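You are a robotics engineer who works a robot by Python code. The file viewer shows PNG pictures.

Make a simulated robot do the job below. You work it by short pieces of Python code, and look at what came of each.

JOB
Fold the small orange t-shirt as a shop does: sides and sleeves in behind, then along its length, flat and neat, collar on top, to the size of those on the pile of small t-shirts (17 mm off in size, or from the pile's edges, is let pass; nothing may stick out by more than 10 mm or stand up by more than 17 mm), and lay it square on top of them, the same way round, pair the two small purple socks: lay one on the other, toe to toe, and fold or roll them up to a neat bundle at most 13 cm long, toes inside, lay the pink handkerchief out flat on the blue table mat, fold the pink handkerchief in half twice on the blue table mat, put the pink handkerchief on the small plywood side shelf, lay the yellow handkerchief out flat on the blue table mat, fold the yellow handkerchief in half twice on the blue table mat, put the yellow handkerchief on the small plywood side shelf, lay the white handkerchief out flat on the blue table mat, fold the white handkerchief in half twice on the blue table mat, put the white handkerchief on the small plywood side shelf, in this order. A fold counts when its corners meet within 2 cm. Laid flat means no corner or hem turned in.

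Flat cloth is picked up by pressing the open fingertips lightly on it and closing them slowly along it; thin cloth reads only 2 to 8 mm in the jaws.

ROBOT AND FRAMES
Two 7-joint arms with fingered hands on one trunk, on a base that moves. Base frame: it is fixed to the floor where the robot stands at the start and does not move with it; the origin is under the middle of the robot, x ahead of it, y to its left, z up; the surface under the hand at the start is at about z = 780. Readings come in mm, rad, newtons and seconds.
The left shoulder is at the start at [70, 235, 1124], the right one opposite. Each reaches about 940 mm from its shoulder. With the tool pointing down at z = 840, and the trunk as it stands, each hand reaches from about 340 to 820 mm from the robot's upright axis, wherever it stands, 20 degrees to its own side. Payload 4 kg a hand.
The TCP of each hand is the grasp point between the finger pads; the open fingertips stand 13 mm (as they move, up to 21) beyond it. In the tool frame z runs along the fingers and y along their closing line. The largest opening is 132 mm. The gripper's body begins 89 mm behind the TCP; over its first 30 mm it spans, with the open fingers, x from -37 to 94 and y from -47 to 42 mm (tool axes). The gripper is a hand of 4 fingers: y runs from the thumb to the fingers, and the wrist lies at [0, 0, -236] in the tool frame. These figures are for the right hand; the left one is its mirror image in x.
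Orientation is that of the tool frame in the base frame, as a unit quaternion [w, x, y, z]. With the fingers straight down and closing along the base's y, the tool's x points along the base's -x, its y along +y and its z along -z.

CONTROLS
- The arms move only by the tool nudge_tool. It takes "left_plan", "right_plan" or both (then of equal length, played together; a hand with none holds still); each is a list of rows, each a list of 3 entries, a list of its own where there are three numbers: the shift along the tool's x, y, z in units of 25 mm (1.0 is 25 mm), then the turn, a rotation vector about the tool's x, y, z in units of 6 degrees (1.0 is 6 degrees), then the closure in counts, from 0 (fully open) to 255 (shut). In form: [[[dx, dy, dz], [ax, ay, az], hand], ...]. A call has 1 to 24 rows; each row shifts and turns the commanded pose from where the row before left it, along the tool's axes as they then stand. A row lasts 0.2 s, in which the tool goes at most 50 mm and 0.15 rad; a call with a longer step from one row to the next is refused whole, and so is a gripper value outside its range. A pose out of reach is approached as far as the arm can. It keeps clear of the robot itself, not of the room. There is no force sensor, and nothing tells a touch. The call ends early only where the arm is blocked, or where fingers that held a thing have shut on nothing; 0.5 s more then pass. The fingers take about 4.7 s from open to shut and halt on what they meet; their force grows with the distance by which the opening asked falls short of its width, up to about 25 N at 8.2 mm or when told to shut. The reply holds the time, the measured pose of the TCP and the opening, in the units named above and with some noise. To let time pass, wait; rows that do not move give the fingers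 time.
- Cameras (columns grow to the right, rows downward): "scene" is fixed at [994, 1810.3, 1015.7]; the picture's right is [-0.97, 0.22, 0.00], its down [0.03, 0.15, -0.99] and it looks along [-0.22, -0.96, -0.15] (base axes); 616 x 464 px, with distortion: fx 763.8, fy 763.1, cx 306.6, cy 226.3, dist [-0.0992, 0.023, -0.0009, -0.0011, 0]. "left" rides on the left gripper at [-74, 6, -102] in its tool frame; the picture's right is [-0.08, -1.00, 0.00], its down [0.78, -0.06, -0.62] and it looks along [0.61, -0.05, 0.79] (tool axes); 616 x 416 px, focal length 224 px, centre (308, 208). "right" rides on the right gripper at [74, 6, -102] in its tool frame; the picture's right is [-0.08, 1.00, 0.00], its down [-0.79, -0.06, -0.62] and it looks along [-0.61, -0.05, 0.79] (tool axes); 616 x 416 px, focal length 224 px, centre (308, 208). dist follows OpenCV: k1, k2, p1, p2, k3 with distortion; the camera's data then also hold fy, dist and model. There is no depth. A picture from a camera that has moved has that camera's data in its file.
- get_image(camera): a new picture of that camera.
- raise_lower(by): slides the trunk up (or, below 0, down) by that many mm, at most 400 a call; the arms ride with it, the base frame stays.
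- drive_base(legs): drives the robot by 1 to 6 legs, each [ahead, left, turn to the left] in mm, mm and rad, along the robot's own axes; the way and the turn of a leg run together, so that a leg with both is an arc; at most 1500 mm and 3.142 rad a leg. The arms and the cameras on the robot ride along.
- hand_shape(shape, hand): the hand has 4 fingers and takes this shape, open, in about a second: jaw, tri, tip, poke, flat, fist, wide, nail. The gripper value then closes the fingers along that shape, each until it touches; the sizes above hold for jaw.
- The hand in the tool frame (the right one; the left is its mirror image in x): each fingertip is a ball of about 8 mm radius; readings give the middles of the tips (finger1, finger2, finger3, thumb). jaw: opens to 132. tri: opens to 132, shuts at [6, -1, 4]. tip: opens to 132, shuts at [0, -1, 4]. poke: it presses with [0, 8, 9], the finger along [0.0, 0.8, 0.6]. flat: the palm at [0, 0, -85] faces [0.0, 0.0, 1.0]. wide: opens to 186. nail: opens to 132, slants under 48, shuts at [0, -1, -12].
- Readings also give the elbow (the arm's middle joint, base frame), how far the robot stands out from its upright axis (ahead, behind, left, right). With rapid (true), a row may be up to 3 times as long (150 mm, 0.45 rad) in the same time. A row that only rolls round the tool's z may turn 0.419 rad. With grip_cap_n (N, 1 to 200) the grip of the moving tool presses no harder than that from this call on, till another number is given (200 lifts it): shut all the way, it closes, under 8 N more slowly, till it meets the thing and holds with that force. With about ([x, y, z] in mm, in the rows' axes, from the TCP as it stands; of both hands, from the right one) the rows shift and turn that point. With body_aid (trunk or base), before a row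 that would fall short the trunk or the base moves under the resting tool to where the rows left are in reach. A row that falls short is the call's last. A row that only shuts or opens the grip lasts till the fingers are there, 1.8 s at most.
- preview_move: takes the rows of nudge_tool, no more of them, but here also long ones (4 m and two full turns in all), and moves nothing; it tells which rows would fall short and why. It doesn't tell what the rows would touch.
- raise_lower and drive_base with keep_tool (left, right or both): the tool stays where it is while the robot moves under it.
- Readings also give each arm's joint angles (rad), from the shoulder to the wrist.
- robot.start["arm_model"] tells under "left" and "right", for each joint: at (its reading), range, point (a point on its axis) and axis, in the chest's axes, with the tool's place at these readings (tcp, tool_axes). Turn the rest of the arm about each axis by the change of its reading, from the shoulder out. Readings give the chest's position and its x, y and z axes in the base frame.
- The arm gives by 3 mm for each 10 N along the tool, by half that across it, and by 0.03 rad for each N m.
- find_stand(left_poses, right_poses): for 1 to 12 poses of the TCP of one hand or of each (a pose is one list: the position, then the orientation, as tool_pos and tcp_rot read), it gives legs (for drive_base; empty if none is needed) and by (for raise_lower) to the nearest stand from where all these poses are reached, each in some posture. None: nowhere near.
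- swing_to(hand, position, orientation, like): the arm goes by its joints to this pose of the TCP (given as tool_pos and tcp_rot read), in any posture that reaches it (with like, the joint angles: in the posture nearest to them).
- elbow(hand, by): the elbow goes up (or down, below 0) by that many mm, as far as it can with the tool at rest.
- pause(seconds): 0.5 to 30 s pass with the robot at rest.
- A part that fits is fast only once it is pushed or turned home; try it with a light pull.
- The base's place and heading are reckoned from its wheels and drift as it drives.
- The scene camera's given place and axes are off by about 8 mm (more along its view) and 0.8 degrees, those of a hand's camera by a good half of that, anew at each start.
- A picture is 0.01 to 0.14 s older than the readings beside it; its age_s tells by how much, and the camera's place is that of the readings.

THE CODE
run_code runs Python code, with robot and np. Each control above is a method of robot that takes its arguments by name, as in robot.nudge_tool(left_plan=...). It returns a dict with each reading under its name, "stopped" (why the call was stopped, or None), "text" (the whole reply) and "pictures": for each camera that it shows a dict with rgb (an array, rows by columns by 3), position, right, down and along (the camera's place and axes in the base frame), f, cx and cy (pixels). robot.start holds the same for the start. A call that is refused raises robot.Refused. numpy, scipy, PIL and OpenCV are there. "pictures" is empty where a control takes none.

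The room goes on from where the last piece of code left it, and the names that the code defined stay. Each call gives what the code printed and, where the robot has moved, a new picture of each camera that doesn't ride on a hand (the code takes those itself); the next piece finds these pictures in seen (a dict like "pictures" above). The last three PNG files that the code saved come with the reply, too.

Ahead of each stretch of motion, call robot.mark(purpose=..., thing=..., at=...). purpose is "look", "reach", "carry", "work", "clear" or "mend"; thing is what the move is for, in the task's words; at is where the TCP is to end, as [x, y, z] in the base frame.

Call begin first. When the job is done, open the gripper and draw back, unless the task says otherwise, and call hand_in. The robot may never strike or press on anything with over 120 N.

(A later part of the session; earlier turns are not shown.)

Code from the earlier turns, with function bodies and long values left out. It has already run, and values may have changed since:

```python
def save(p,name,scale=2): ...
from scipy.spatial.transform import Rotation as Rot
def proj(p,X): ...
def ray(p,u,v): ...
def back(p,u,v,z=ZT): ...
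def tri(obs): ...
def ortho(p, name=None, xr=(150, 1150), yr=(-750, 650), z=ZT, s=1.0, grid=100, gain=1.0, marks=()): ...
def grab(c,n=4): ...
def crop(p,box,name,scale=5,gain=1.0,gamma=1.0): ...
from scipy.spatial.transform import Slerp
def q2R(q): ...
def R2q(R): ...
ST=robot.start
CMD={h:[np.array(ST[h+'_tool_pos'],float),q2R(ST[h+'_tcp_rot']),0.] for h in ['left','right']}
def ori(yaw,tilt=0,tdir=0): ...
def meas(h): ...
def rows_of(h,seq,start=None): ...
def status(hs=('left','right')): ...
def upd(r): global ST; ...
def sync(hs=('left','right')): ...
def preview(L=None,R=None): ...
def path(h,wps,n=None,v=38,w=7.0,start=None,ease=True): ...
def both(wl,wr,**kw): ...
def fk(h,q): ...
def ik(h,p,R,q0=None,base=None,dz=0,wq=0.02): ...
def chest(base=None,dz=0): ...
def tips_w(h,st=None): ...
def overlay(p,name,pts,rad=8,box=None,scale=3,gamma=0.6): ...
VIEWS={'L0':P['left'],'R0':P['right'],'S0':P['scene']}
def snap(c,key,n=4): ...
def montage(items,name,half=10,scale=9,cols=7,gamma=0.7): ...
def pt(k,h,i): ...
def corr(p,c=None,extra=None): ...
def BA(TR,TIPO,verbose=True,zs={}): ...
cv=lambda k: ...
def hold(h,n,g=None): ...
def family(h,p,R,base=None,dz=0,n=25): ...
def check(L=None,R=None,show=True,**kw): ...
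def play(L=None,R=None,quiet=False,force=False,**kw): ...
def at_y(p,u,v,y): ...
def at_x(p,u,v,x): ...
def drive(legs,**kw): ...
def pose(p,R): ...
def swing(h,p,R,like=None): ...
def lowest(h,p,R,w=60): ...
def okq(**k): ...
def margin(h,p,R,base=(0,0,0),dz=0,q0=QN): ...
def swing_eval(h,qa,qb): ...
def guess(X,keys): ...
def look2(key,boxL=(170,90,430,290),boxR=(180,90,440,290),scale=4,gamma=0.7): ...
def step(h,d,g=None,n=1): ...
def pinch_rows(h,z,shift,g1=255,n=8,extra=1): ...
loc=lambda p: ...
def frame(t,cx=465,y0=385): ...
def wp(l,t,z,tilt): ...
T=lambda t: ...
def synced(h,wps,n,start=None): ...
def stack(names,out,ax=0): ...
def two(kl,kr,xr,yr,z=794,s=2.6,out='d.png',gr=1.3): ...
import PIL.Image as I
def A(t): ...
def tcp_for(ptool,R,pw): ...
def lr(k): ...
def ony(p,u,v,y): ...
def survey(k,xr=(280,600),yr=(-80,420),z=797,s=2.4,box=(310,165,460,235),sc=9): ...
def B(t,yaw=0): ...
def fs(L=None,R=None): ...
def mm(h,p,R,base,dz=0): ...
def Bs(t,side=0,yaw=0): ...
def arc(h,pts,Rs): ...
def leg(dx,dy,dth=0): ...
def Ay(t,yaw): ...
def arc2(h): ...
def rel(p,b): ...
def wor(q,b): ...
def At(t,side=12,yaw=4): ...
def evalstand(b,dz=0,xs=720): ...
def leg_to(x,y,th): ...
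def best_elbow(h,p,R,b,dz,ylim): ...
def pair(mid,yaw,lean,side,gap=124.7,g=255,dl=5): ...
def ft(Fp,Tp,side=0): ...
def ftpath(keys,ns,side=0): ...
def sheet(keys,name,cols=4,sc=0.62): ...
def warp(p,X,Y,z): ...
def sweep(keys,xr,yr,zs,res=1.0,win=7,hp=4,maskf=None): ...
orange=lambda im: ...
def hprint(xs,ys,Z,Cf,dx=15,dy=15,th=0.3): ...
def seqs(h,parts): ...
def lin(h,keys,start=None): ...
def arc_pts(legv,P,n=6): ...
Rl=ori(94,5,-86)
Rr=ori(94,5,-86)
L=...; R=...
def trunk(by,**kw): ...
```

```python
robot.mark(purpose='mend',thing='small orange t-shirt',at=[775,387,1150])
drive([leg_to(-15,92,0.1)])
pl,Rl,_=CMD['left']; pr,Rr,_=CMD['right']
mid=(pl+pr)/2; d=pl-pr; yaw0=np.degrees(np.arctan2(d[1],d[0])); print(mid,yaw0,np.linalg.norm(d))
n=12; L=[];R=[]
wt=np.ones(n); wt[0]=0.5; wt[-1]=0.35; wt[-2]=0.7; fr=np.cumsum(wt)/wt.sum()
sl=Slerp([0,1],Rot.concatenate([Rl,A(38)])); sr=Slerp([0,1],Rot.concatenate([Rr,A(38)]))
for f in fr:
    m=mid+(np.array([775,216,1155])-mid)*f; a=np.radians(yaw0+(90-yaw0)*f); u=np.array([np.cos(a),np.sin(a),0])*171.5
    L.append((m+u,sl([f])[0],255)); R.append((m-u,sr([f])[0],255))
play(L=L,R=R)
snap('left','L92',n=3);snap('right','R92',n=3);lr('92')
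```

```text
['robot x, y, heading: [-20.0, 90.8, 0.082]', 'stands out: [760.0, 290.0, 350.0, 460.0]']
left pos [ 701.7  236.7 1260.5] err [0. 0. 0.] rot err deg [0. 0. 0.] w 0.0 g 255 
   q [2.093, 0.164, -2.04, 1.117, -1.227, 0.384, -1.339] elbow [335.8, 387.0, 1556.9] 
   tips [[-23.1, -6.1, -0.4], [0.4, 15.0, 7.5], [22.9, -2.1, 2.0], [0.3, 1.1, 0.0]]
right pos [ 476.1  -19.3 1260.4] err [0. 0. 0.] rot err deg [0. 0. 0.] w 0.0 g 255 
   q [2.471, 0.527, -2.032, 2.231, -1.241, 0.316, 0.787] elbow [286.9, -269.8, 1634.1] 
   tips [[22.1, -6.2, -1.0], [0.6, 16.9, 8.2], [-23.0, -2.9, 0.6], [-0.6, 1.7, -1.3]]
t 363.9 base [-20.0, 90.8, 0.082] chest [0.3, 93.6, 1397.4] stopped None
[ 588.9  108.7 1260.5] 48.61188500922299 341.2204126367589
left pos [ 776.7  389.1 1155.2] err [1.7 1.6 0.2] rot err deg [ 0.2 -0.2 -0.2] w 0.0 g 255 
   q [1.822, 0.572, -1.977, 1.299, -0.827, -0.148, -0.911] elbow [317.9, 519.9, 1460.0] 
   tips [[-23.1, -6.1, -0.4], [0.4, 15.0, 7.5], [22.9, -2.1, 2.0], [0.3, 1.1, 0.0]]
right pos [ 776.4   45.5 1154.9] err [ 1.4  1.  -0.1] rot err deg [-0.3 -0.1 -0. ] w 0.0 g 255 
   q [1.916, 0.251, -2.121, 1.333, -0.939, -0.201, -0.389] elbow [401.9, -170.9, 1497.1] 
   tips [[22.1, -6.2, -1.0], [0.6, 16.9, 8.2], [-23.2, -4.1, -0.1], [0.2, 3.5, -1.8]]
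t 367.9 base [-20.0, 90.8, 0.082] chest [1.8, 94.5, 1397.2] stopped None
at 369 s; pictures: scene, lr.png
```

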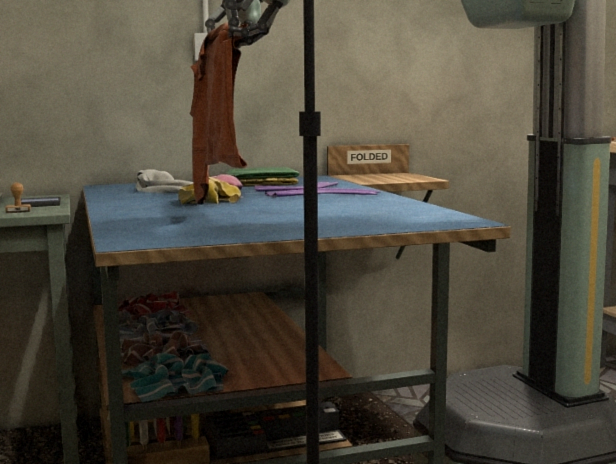

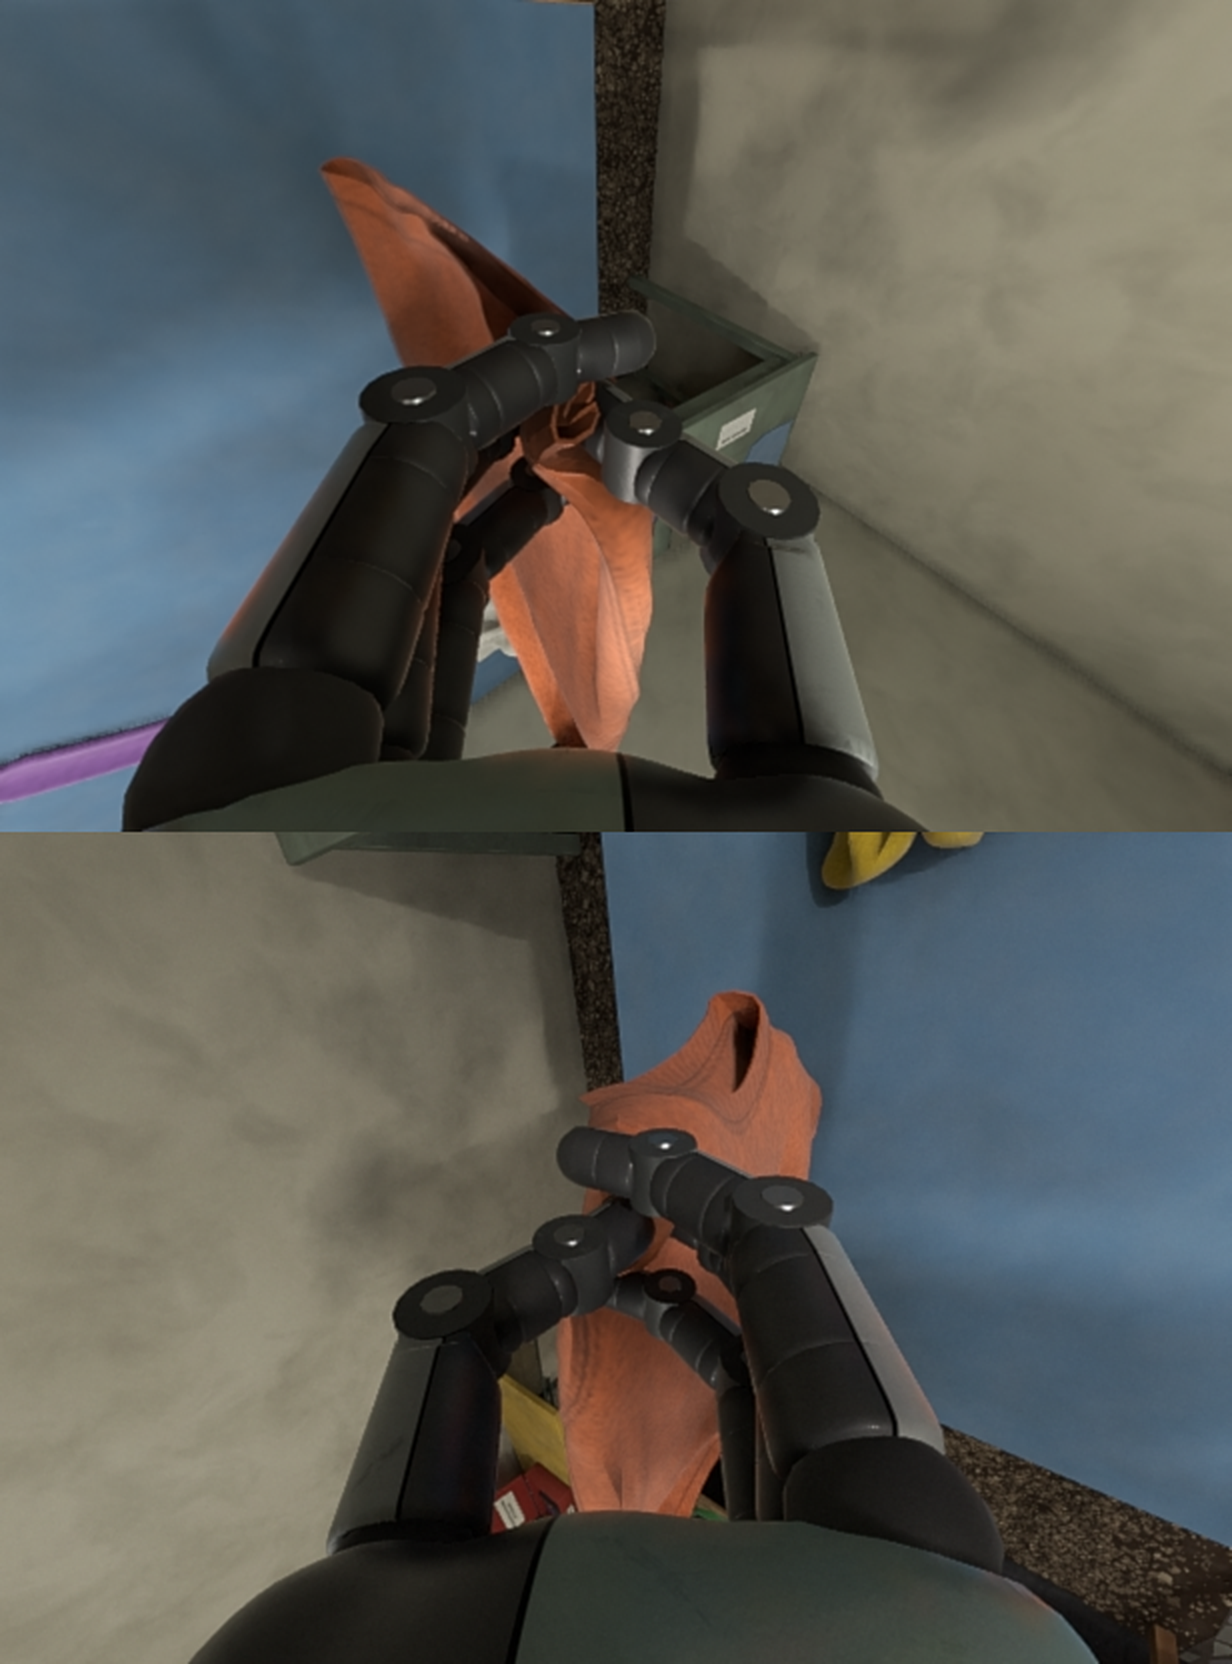

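```python
K=[(742,1108,34),(692,1046,28),(585,1003,18),(480,915,10),(402,836,5),(370,808,2)]
L,R=both([((x,388,z),A(t),255) for x,z,t in K],[((x,44,z),A(t),255) for x,z,t in K],n=17); play(L=L,R=R)
survey('93',xr=(300,800),yr=(-100,480),z=790,s=1.8,box=(230,150,470,240),sc=6); lr('93'); I.open('d.png').save('d.png')
```

```text
left pos [373.5 389.2 806.2] err [ 3.5  1.2 -1.8] rot err deg [-0.1 -0.3  0.2] w 0.0 g 255 
   q [1.292, 0.81, -2.154, 1.805, -0.792, -0.393, -0.749] elbow [256.0, 585.0, 1309.0] 
   tips [[-23.1, -6.1, -0.4], [0.4, 17.0, 7.6], [22.9, -2.1, 2.0], [0.0, 1.2, -1.5]]
right pos [372.5  44.2 807. ] err [ 2.5  0.2 -1. ] rot err deg [-0.1 -0.3 -0.2] w 0.0 g 255 
   q [1.306, 0.284, -2.196, 1.765, -0.915, -0.429, -0.054] elbow [399.1, -183.8, 1289.1] 
   tips [[22.1, -6.2, -1.0], [0.6, 16.9, 8.2], [-23.2, -4.1, -0.1], [0.2, 3.5, -1.8]]
t 373.8 base [-20.0, 90.8, 0.082] chest [-0.2, 94.6, 1397.5] stopped None
at 377 s; pictures: scene, s.png, lr.png, d.png
```

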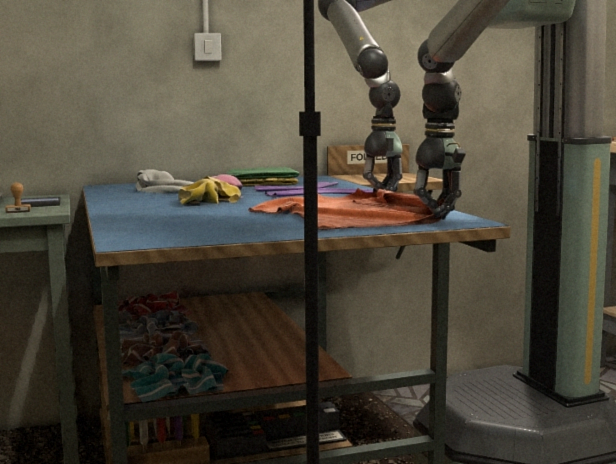

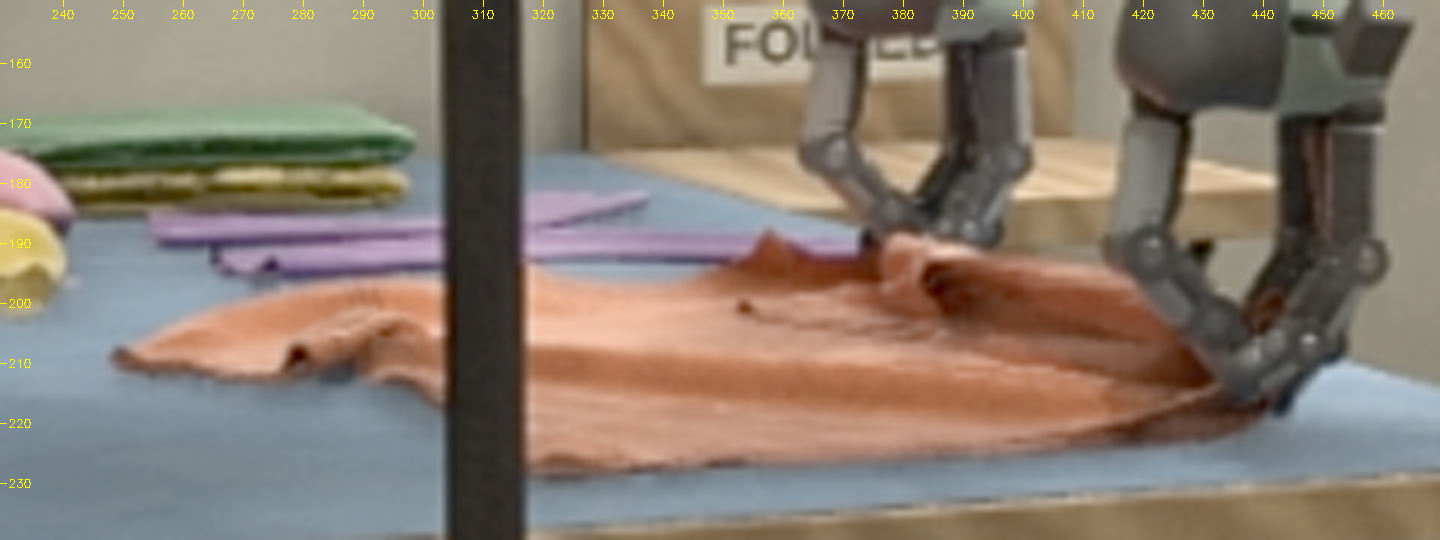

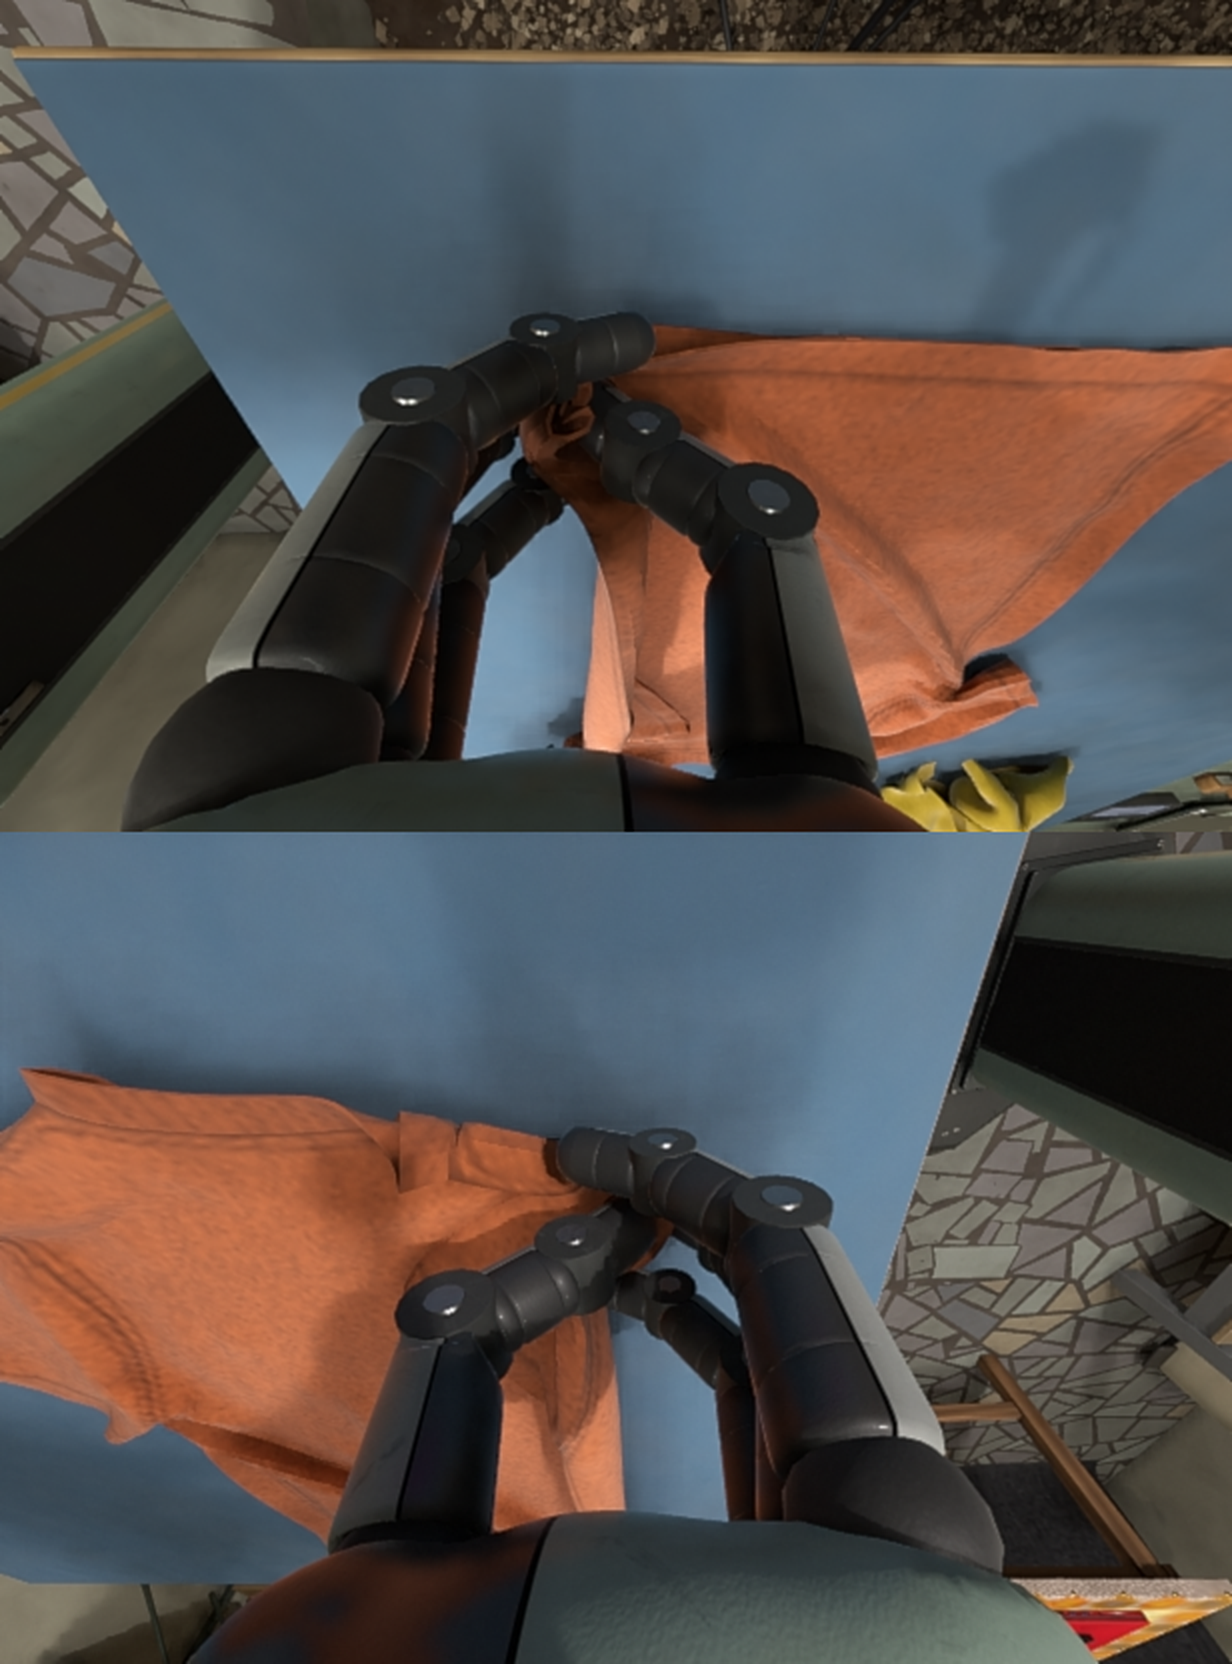

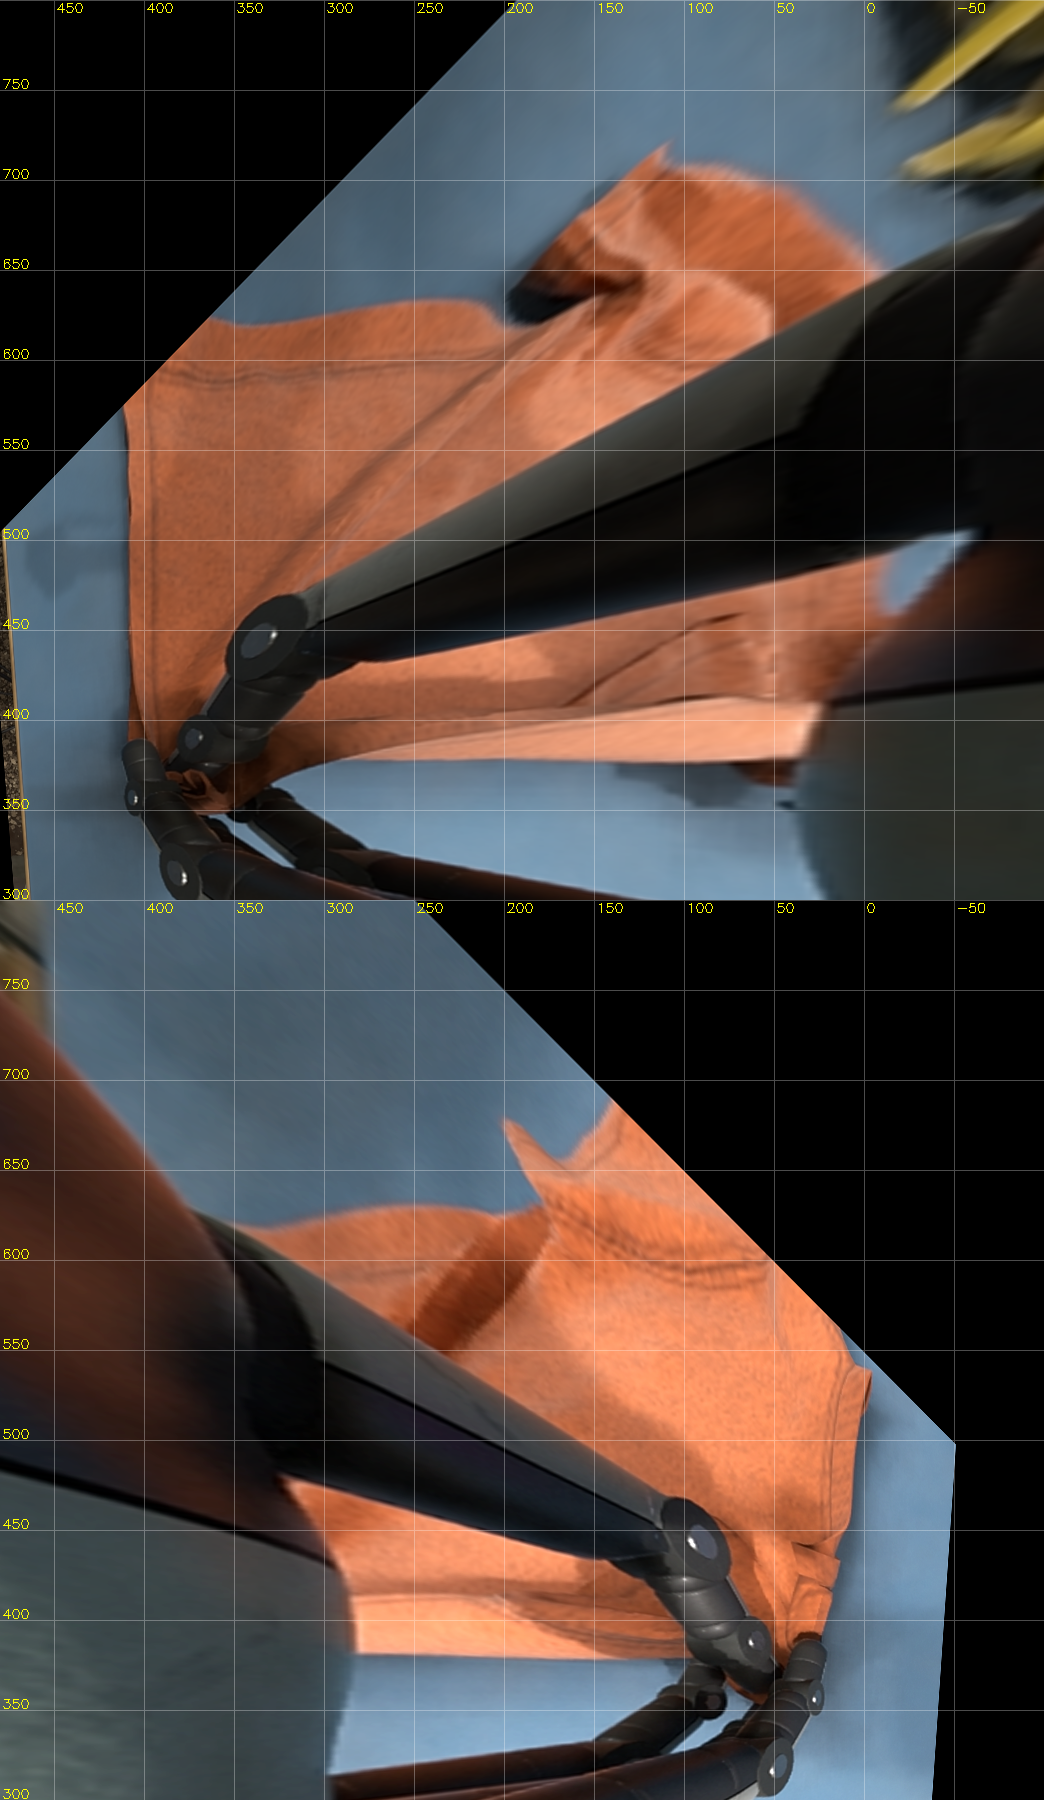

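```python
L=lin('left',[((371,388,809),A(0),190,3),((380,386,840),A(0),170,2),((440,370,900),A(0),140,3)])
R=lin('right',[((371,44,809),A(0),190,3),((380,44,840),A(0),170,2),((440,70,900),A(0),140,3)])
play(L=L,R=R)
survey('94',xr=(300,780),yr=(-80,460),z=792,s=1.9,box=(230,160,470,240),sc=6); lr('94'); I.open('d.png').save('d.png')
```

```text
left pos [443.  371.9 898. ] err [ 3.   1.9 -2. ] rot err deg [-0.2 -0.1  0.2] w 36.4 g 140.0 
   q [1.475, 0.752, -2.035, 1.784, -1.051, -0.187, -0.649] elbow [282.9, 571.0, 1356.9] 
   tips [[-22.6, 27.2, 5.4], [0.1, 26.1, 4.4], [22.6, 27.5, 5.6], [-0.1, -27.9, 4.7]]
right pos [441.9  70.  899.5] err [ 1.9  0.  -0.5] rot err deg [-0.1 -0.2 -0.1] w 39.2 g 140.0 
   q [1.496, 0.276, -2.07, 1.735, -1.066, -0.171, -0.049] elbow [414.1, -176.9, 1356.9] 
   tips [[23.4, 27.7, 5.0], [-0.9, 27.9, 5.4], [-23.2, 27.6, 6.8], [0.7, -28.7, 4.4]]
t 379.4 base [-20.0, 90.8, 0.082] chest [0.3, 94.8, 1398.2] stopped None
at 380 s; pictures: scene, s.png, lr.png, d.png
```

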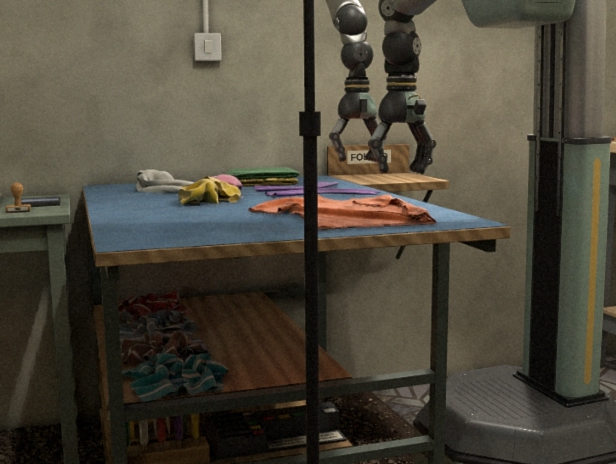

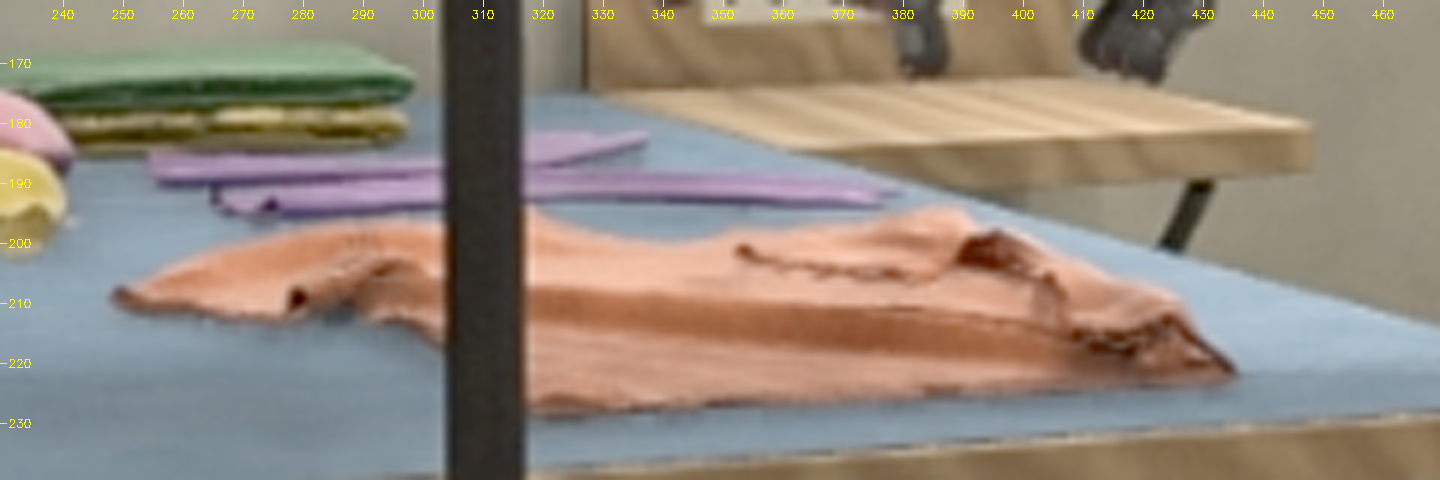

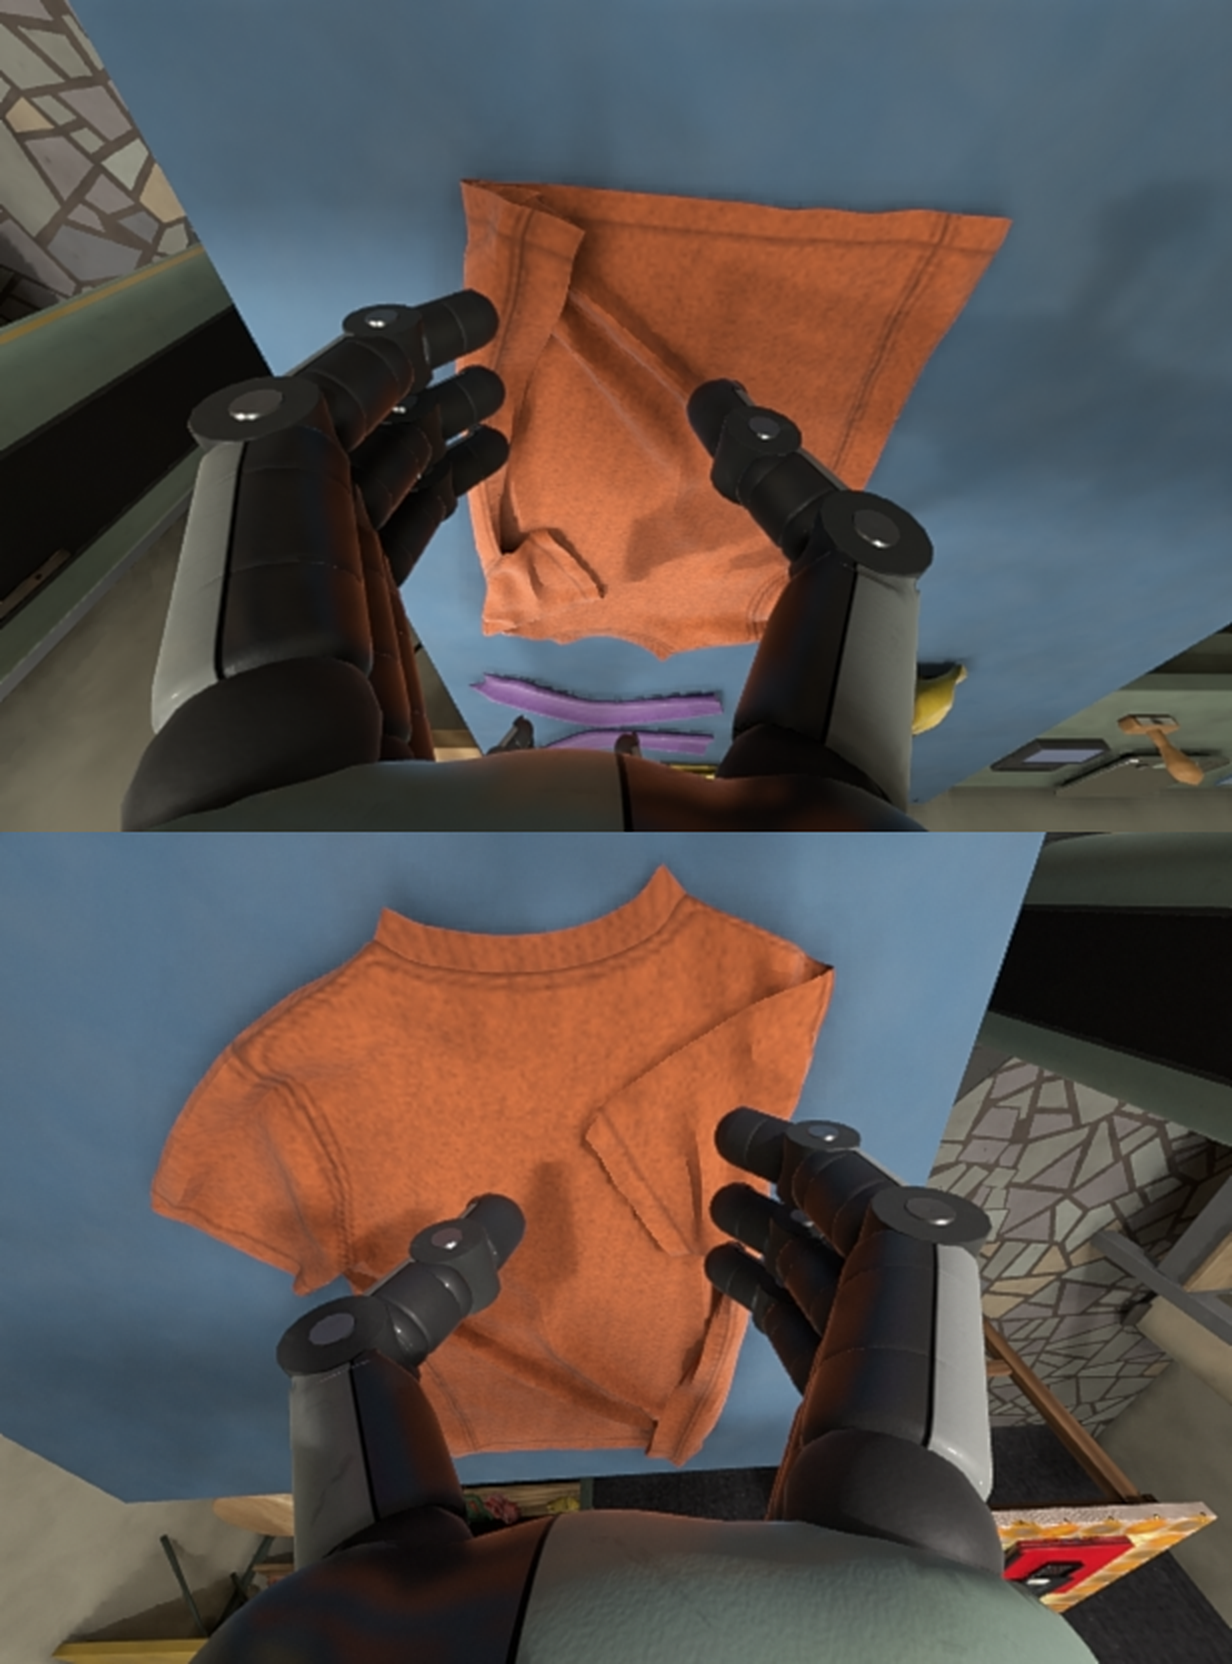

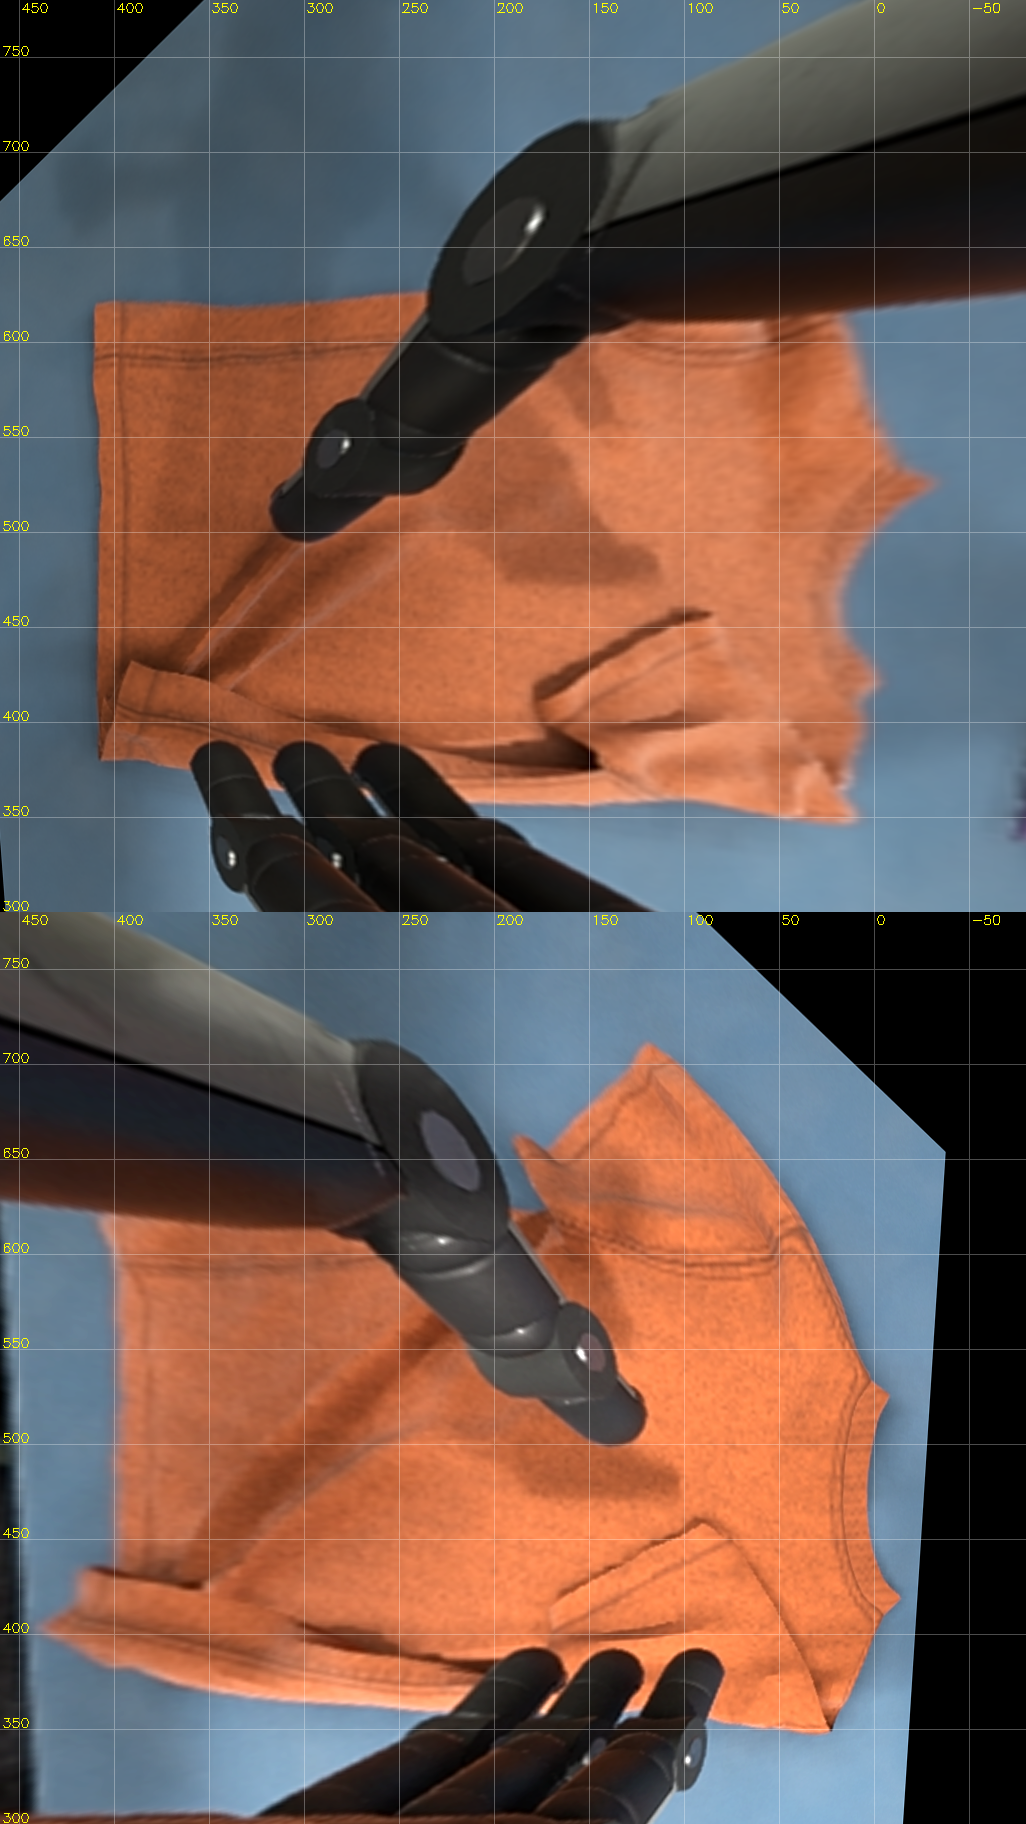

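```python
print(np.round(VIEWS['L7']['position']),np.round(VIEWS['L0']['position']),np.round(VIEWS['R58']['position']),np.round(VIEWS['L58']['position']))
ortho(cv('R58'),'_a.png',z=792,xr=(300,600),yr=(-80,470),s=2,grid=50,gain=1.2); ortho(cv('L58'),'_b.png',z=792,xr=(300,600),yr=(-80,470),s=2,grid=50,gain=1.2); stack(['_a.png','_b.png'],'e.png')
crop(VIEWS['L94'],(215,80,345,330),'l.png',6,gamma=0.8); crop(VIEWS['R94'],(270,10,430,330),'r.png',5,gamma=0.8)
a=I.open('l.png');b=I.open('r.png'); c=I.new('RGB',(a.width+b.width,max(a.height,b.height))); c.paste(a,(0,0)); c.paste(b,(a.width,0)); c.save('f.png'); I.open('e.png').save('e2.png')
```

```text
[ 501.  413. 1140.] [ 632.  -37. 1210.] [ 462.  -63. 1001.] [ 434.  420. 1002.]
at 380 s; pictures: r.png, f.png, e2.png
```

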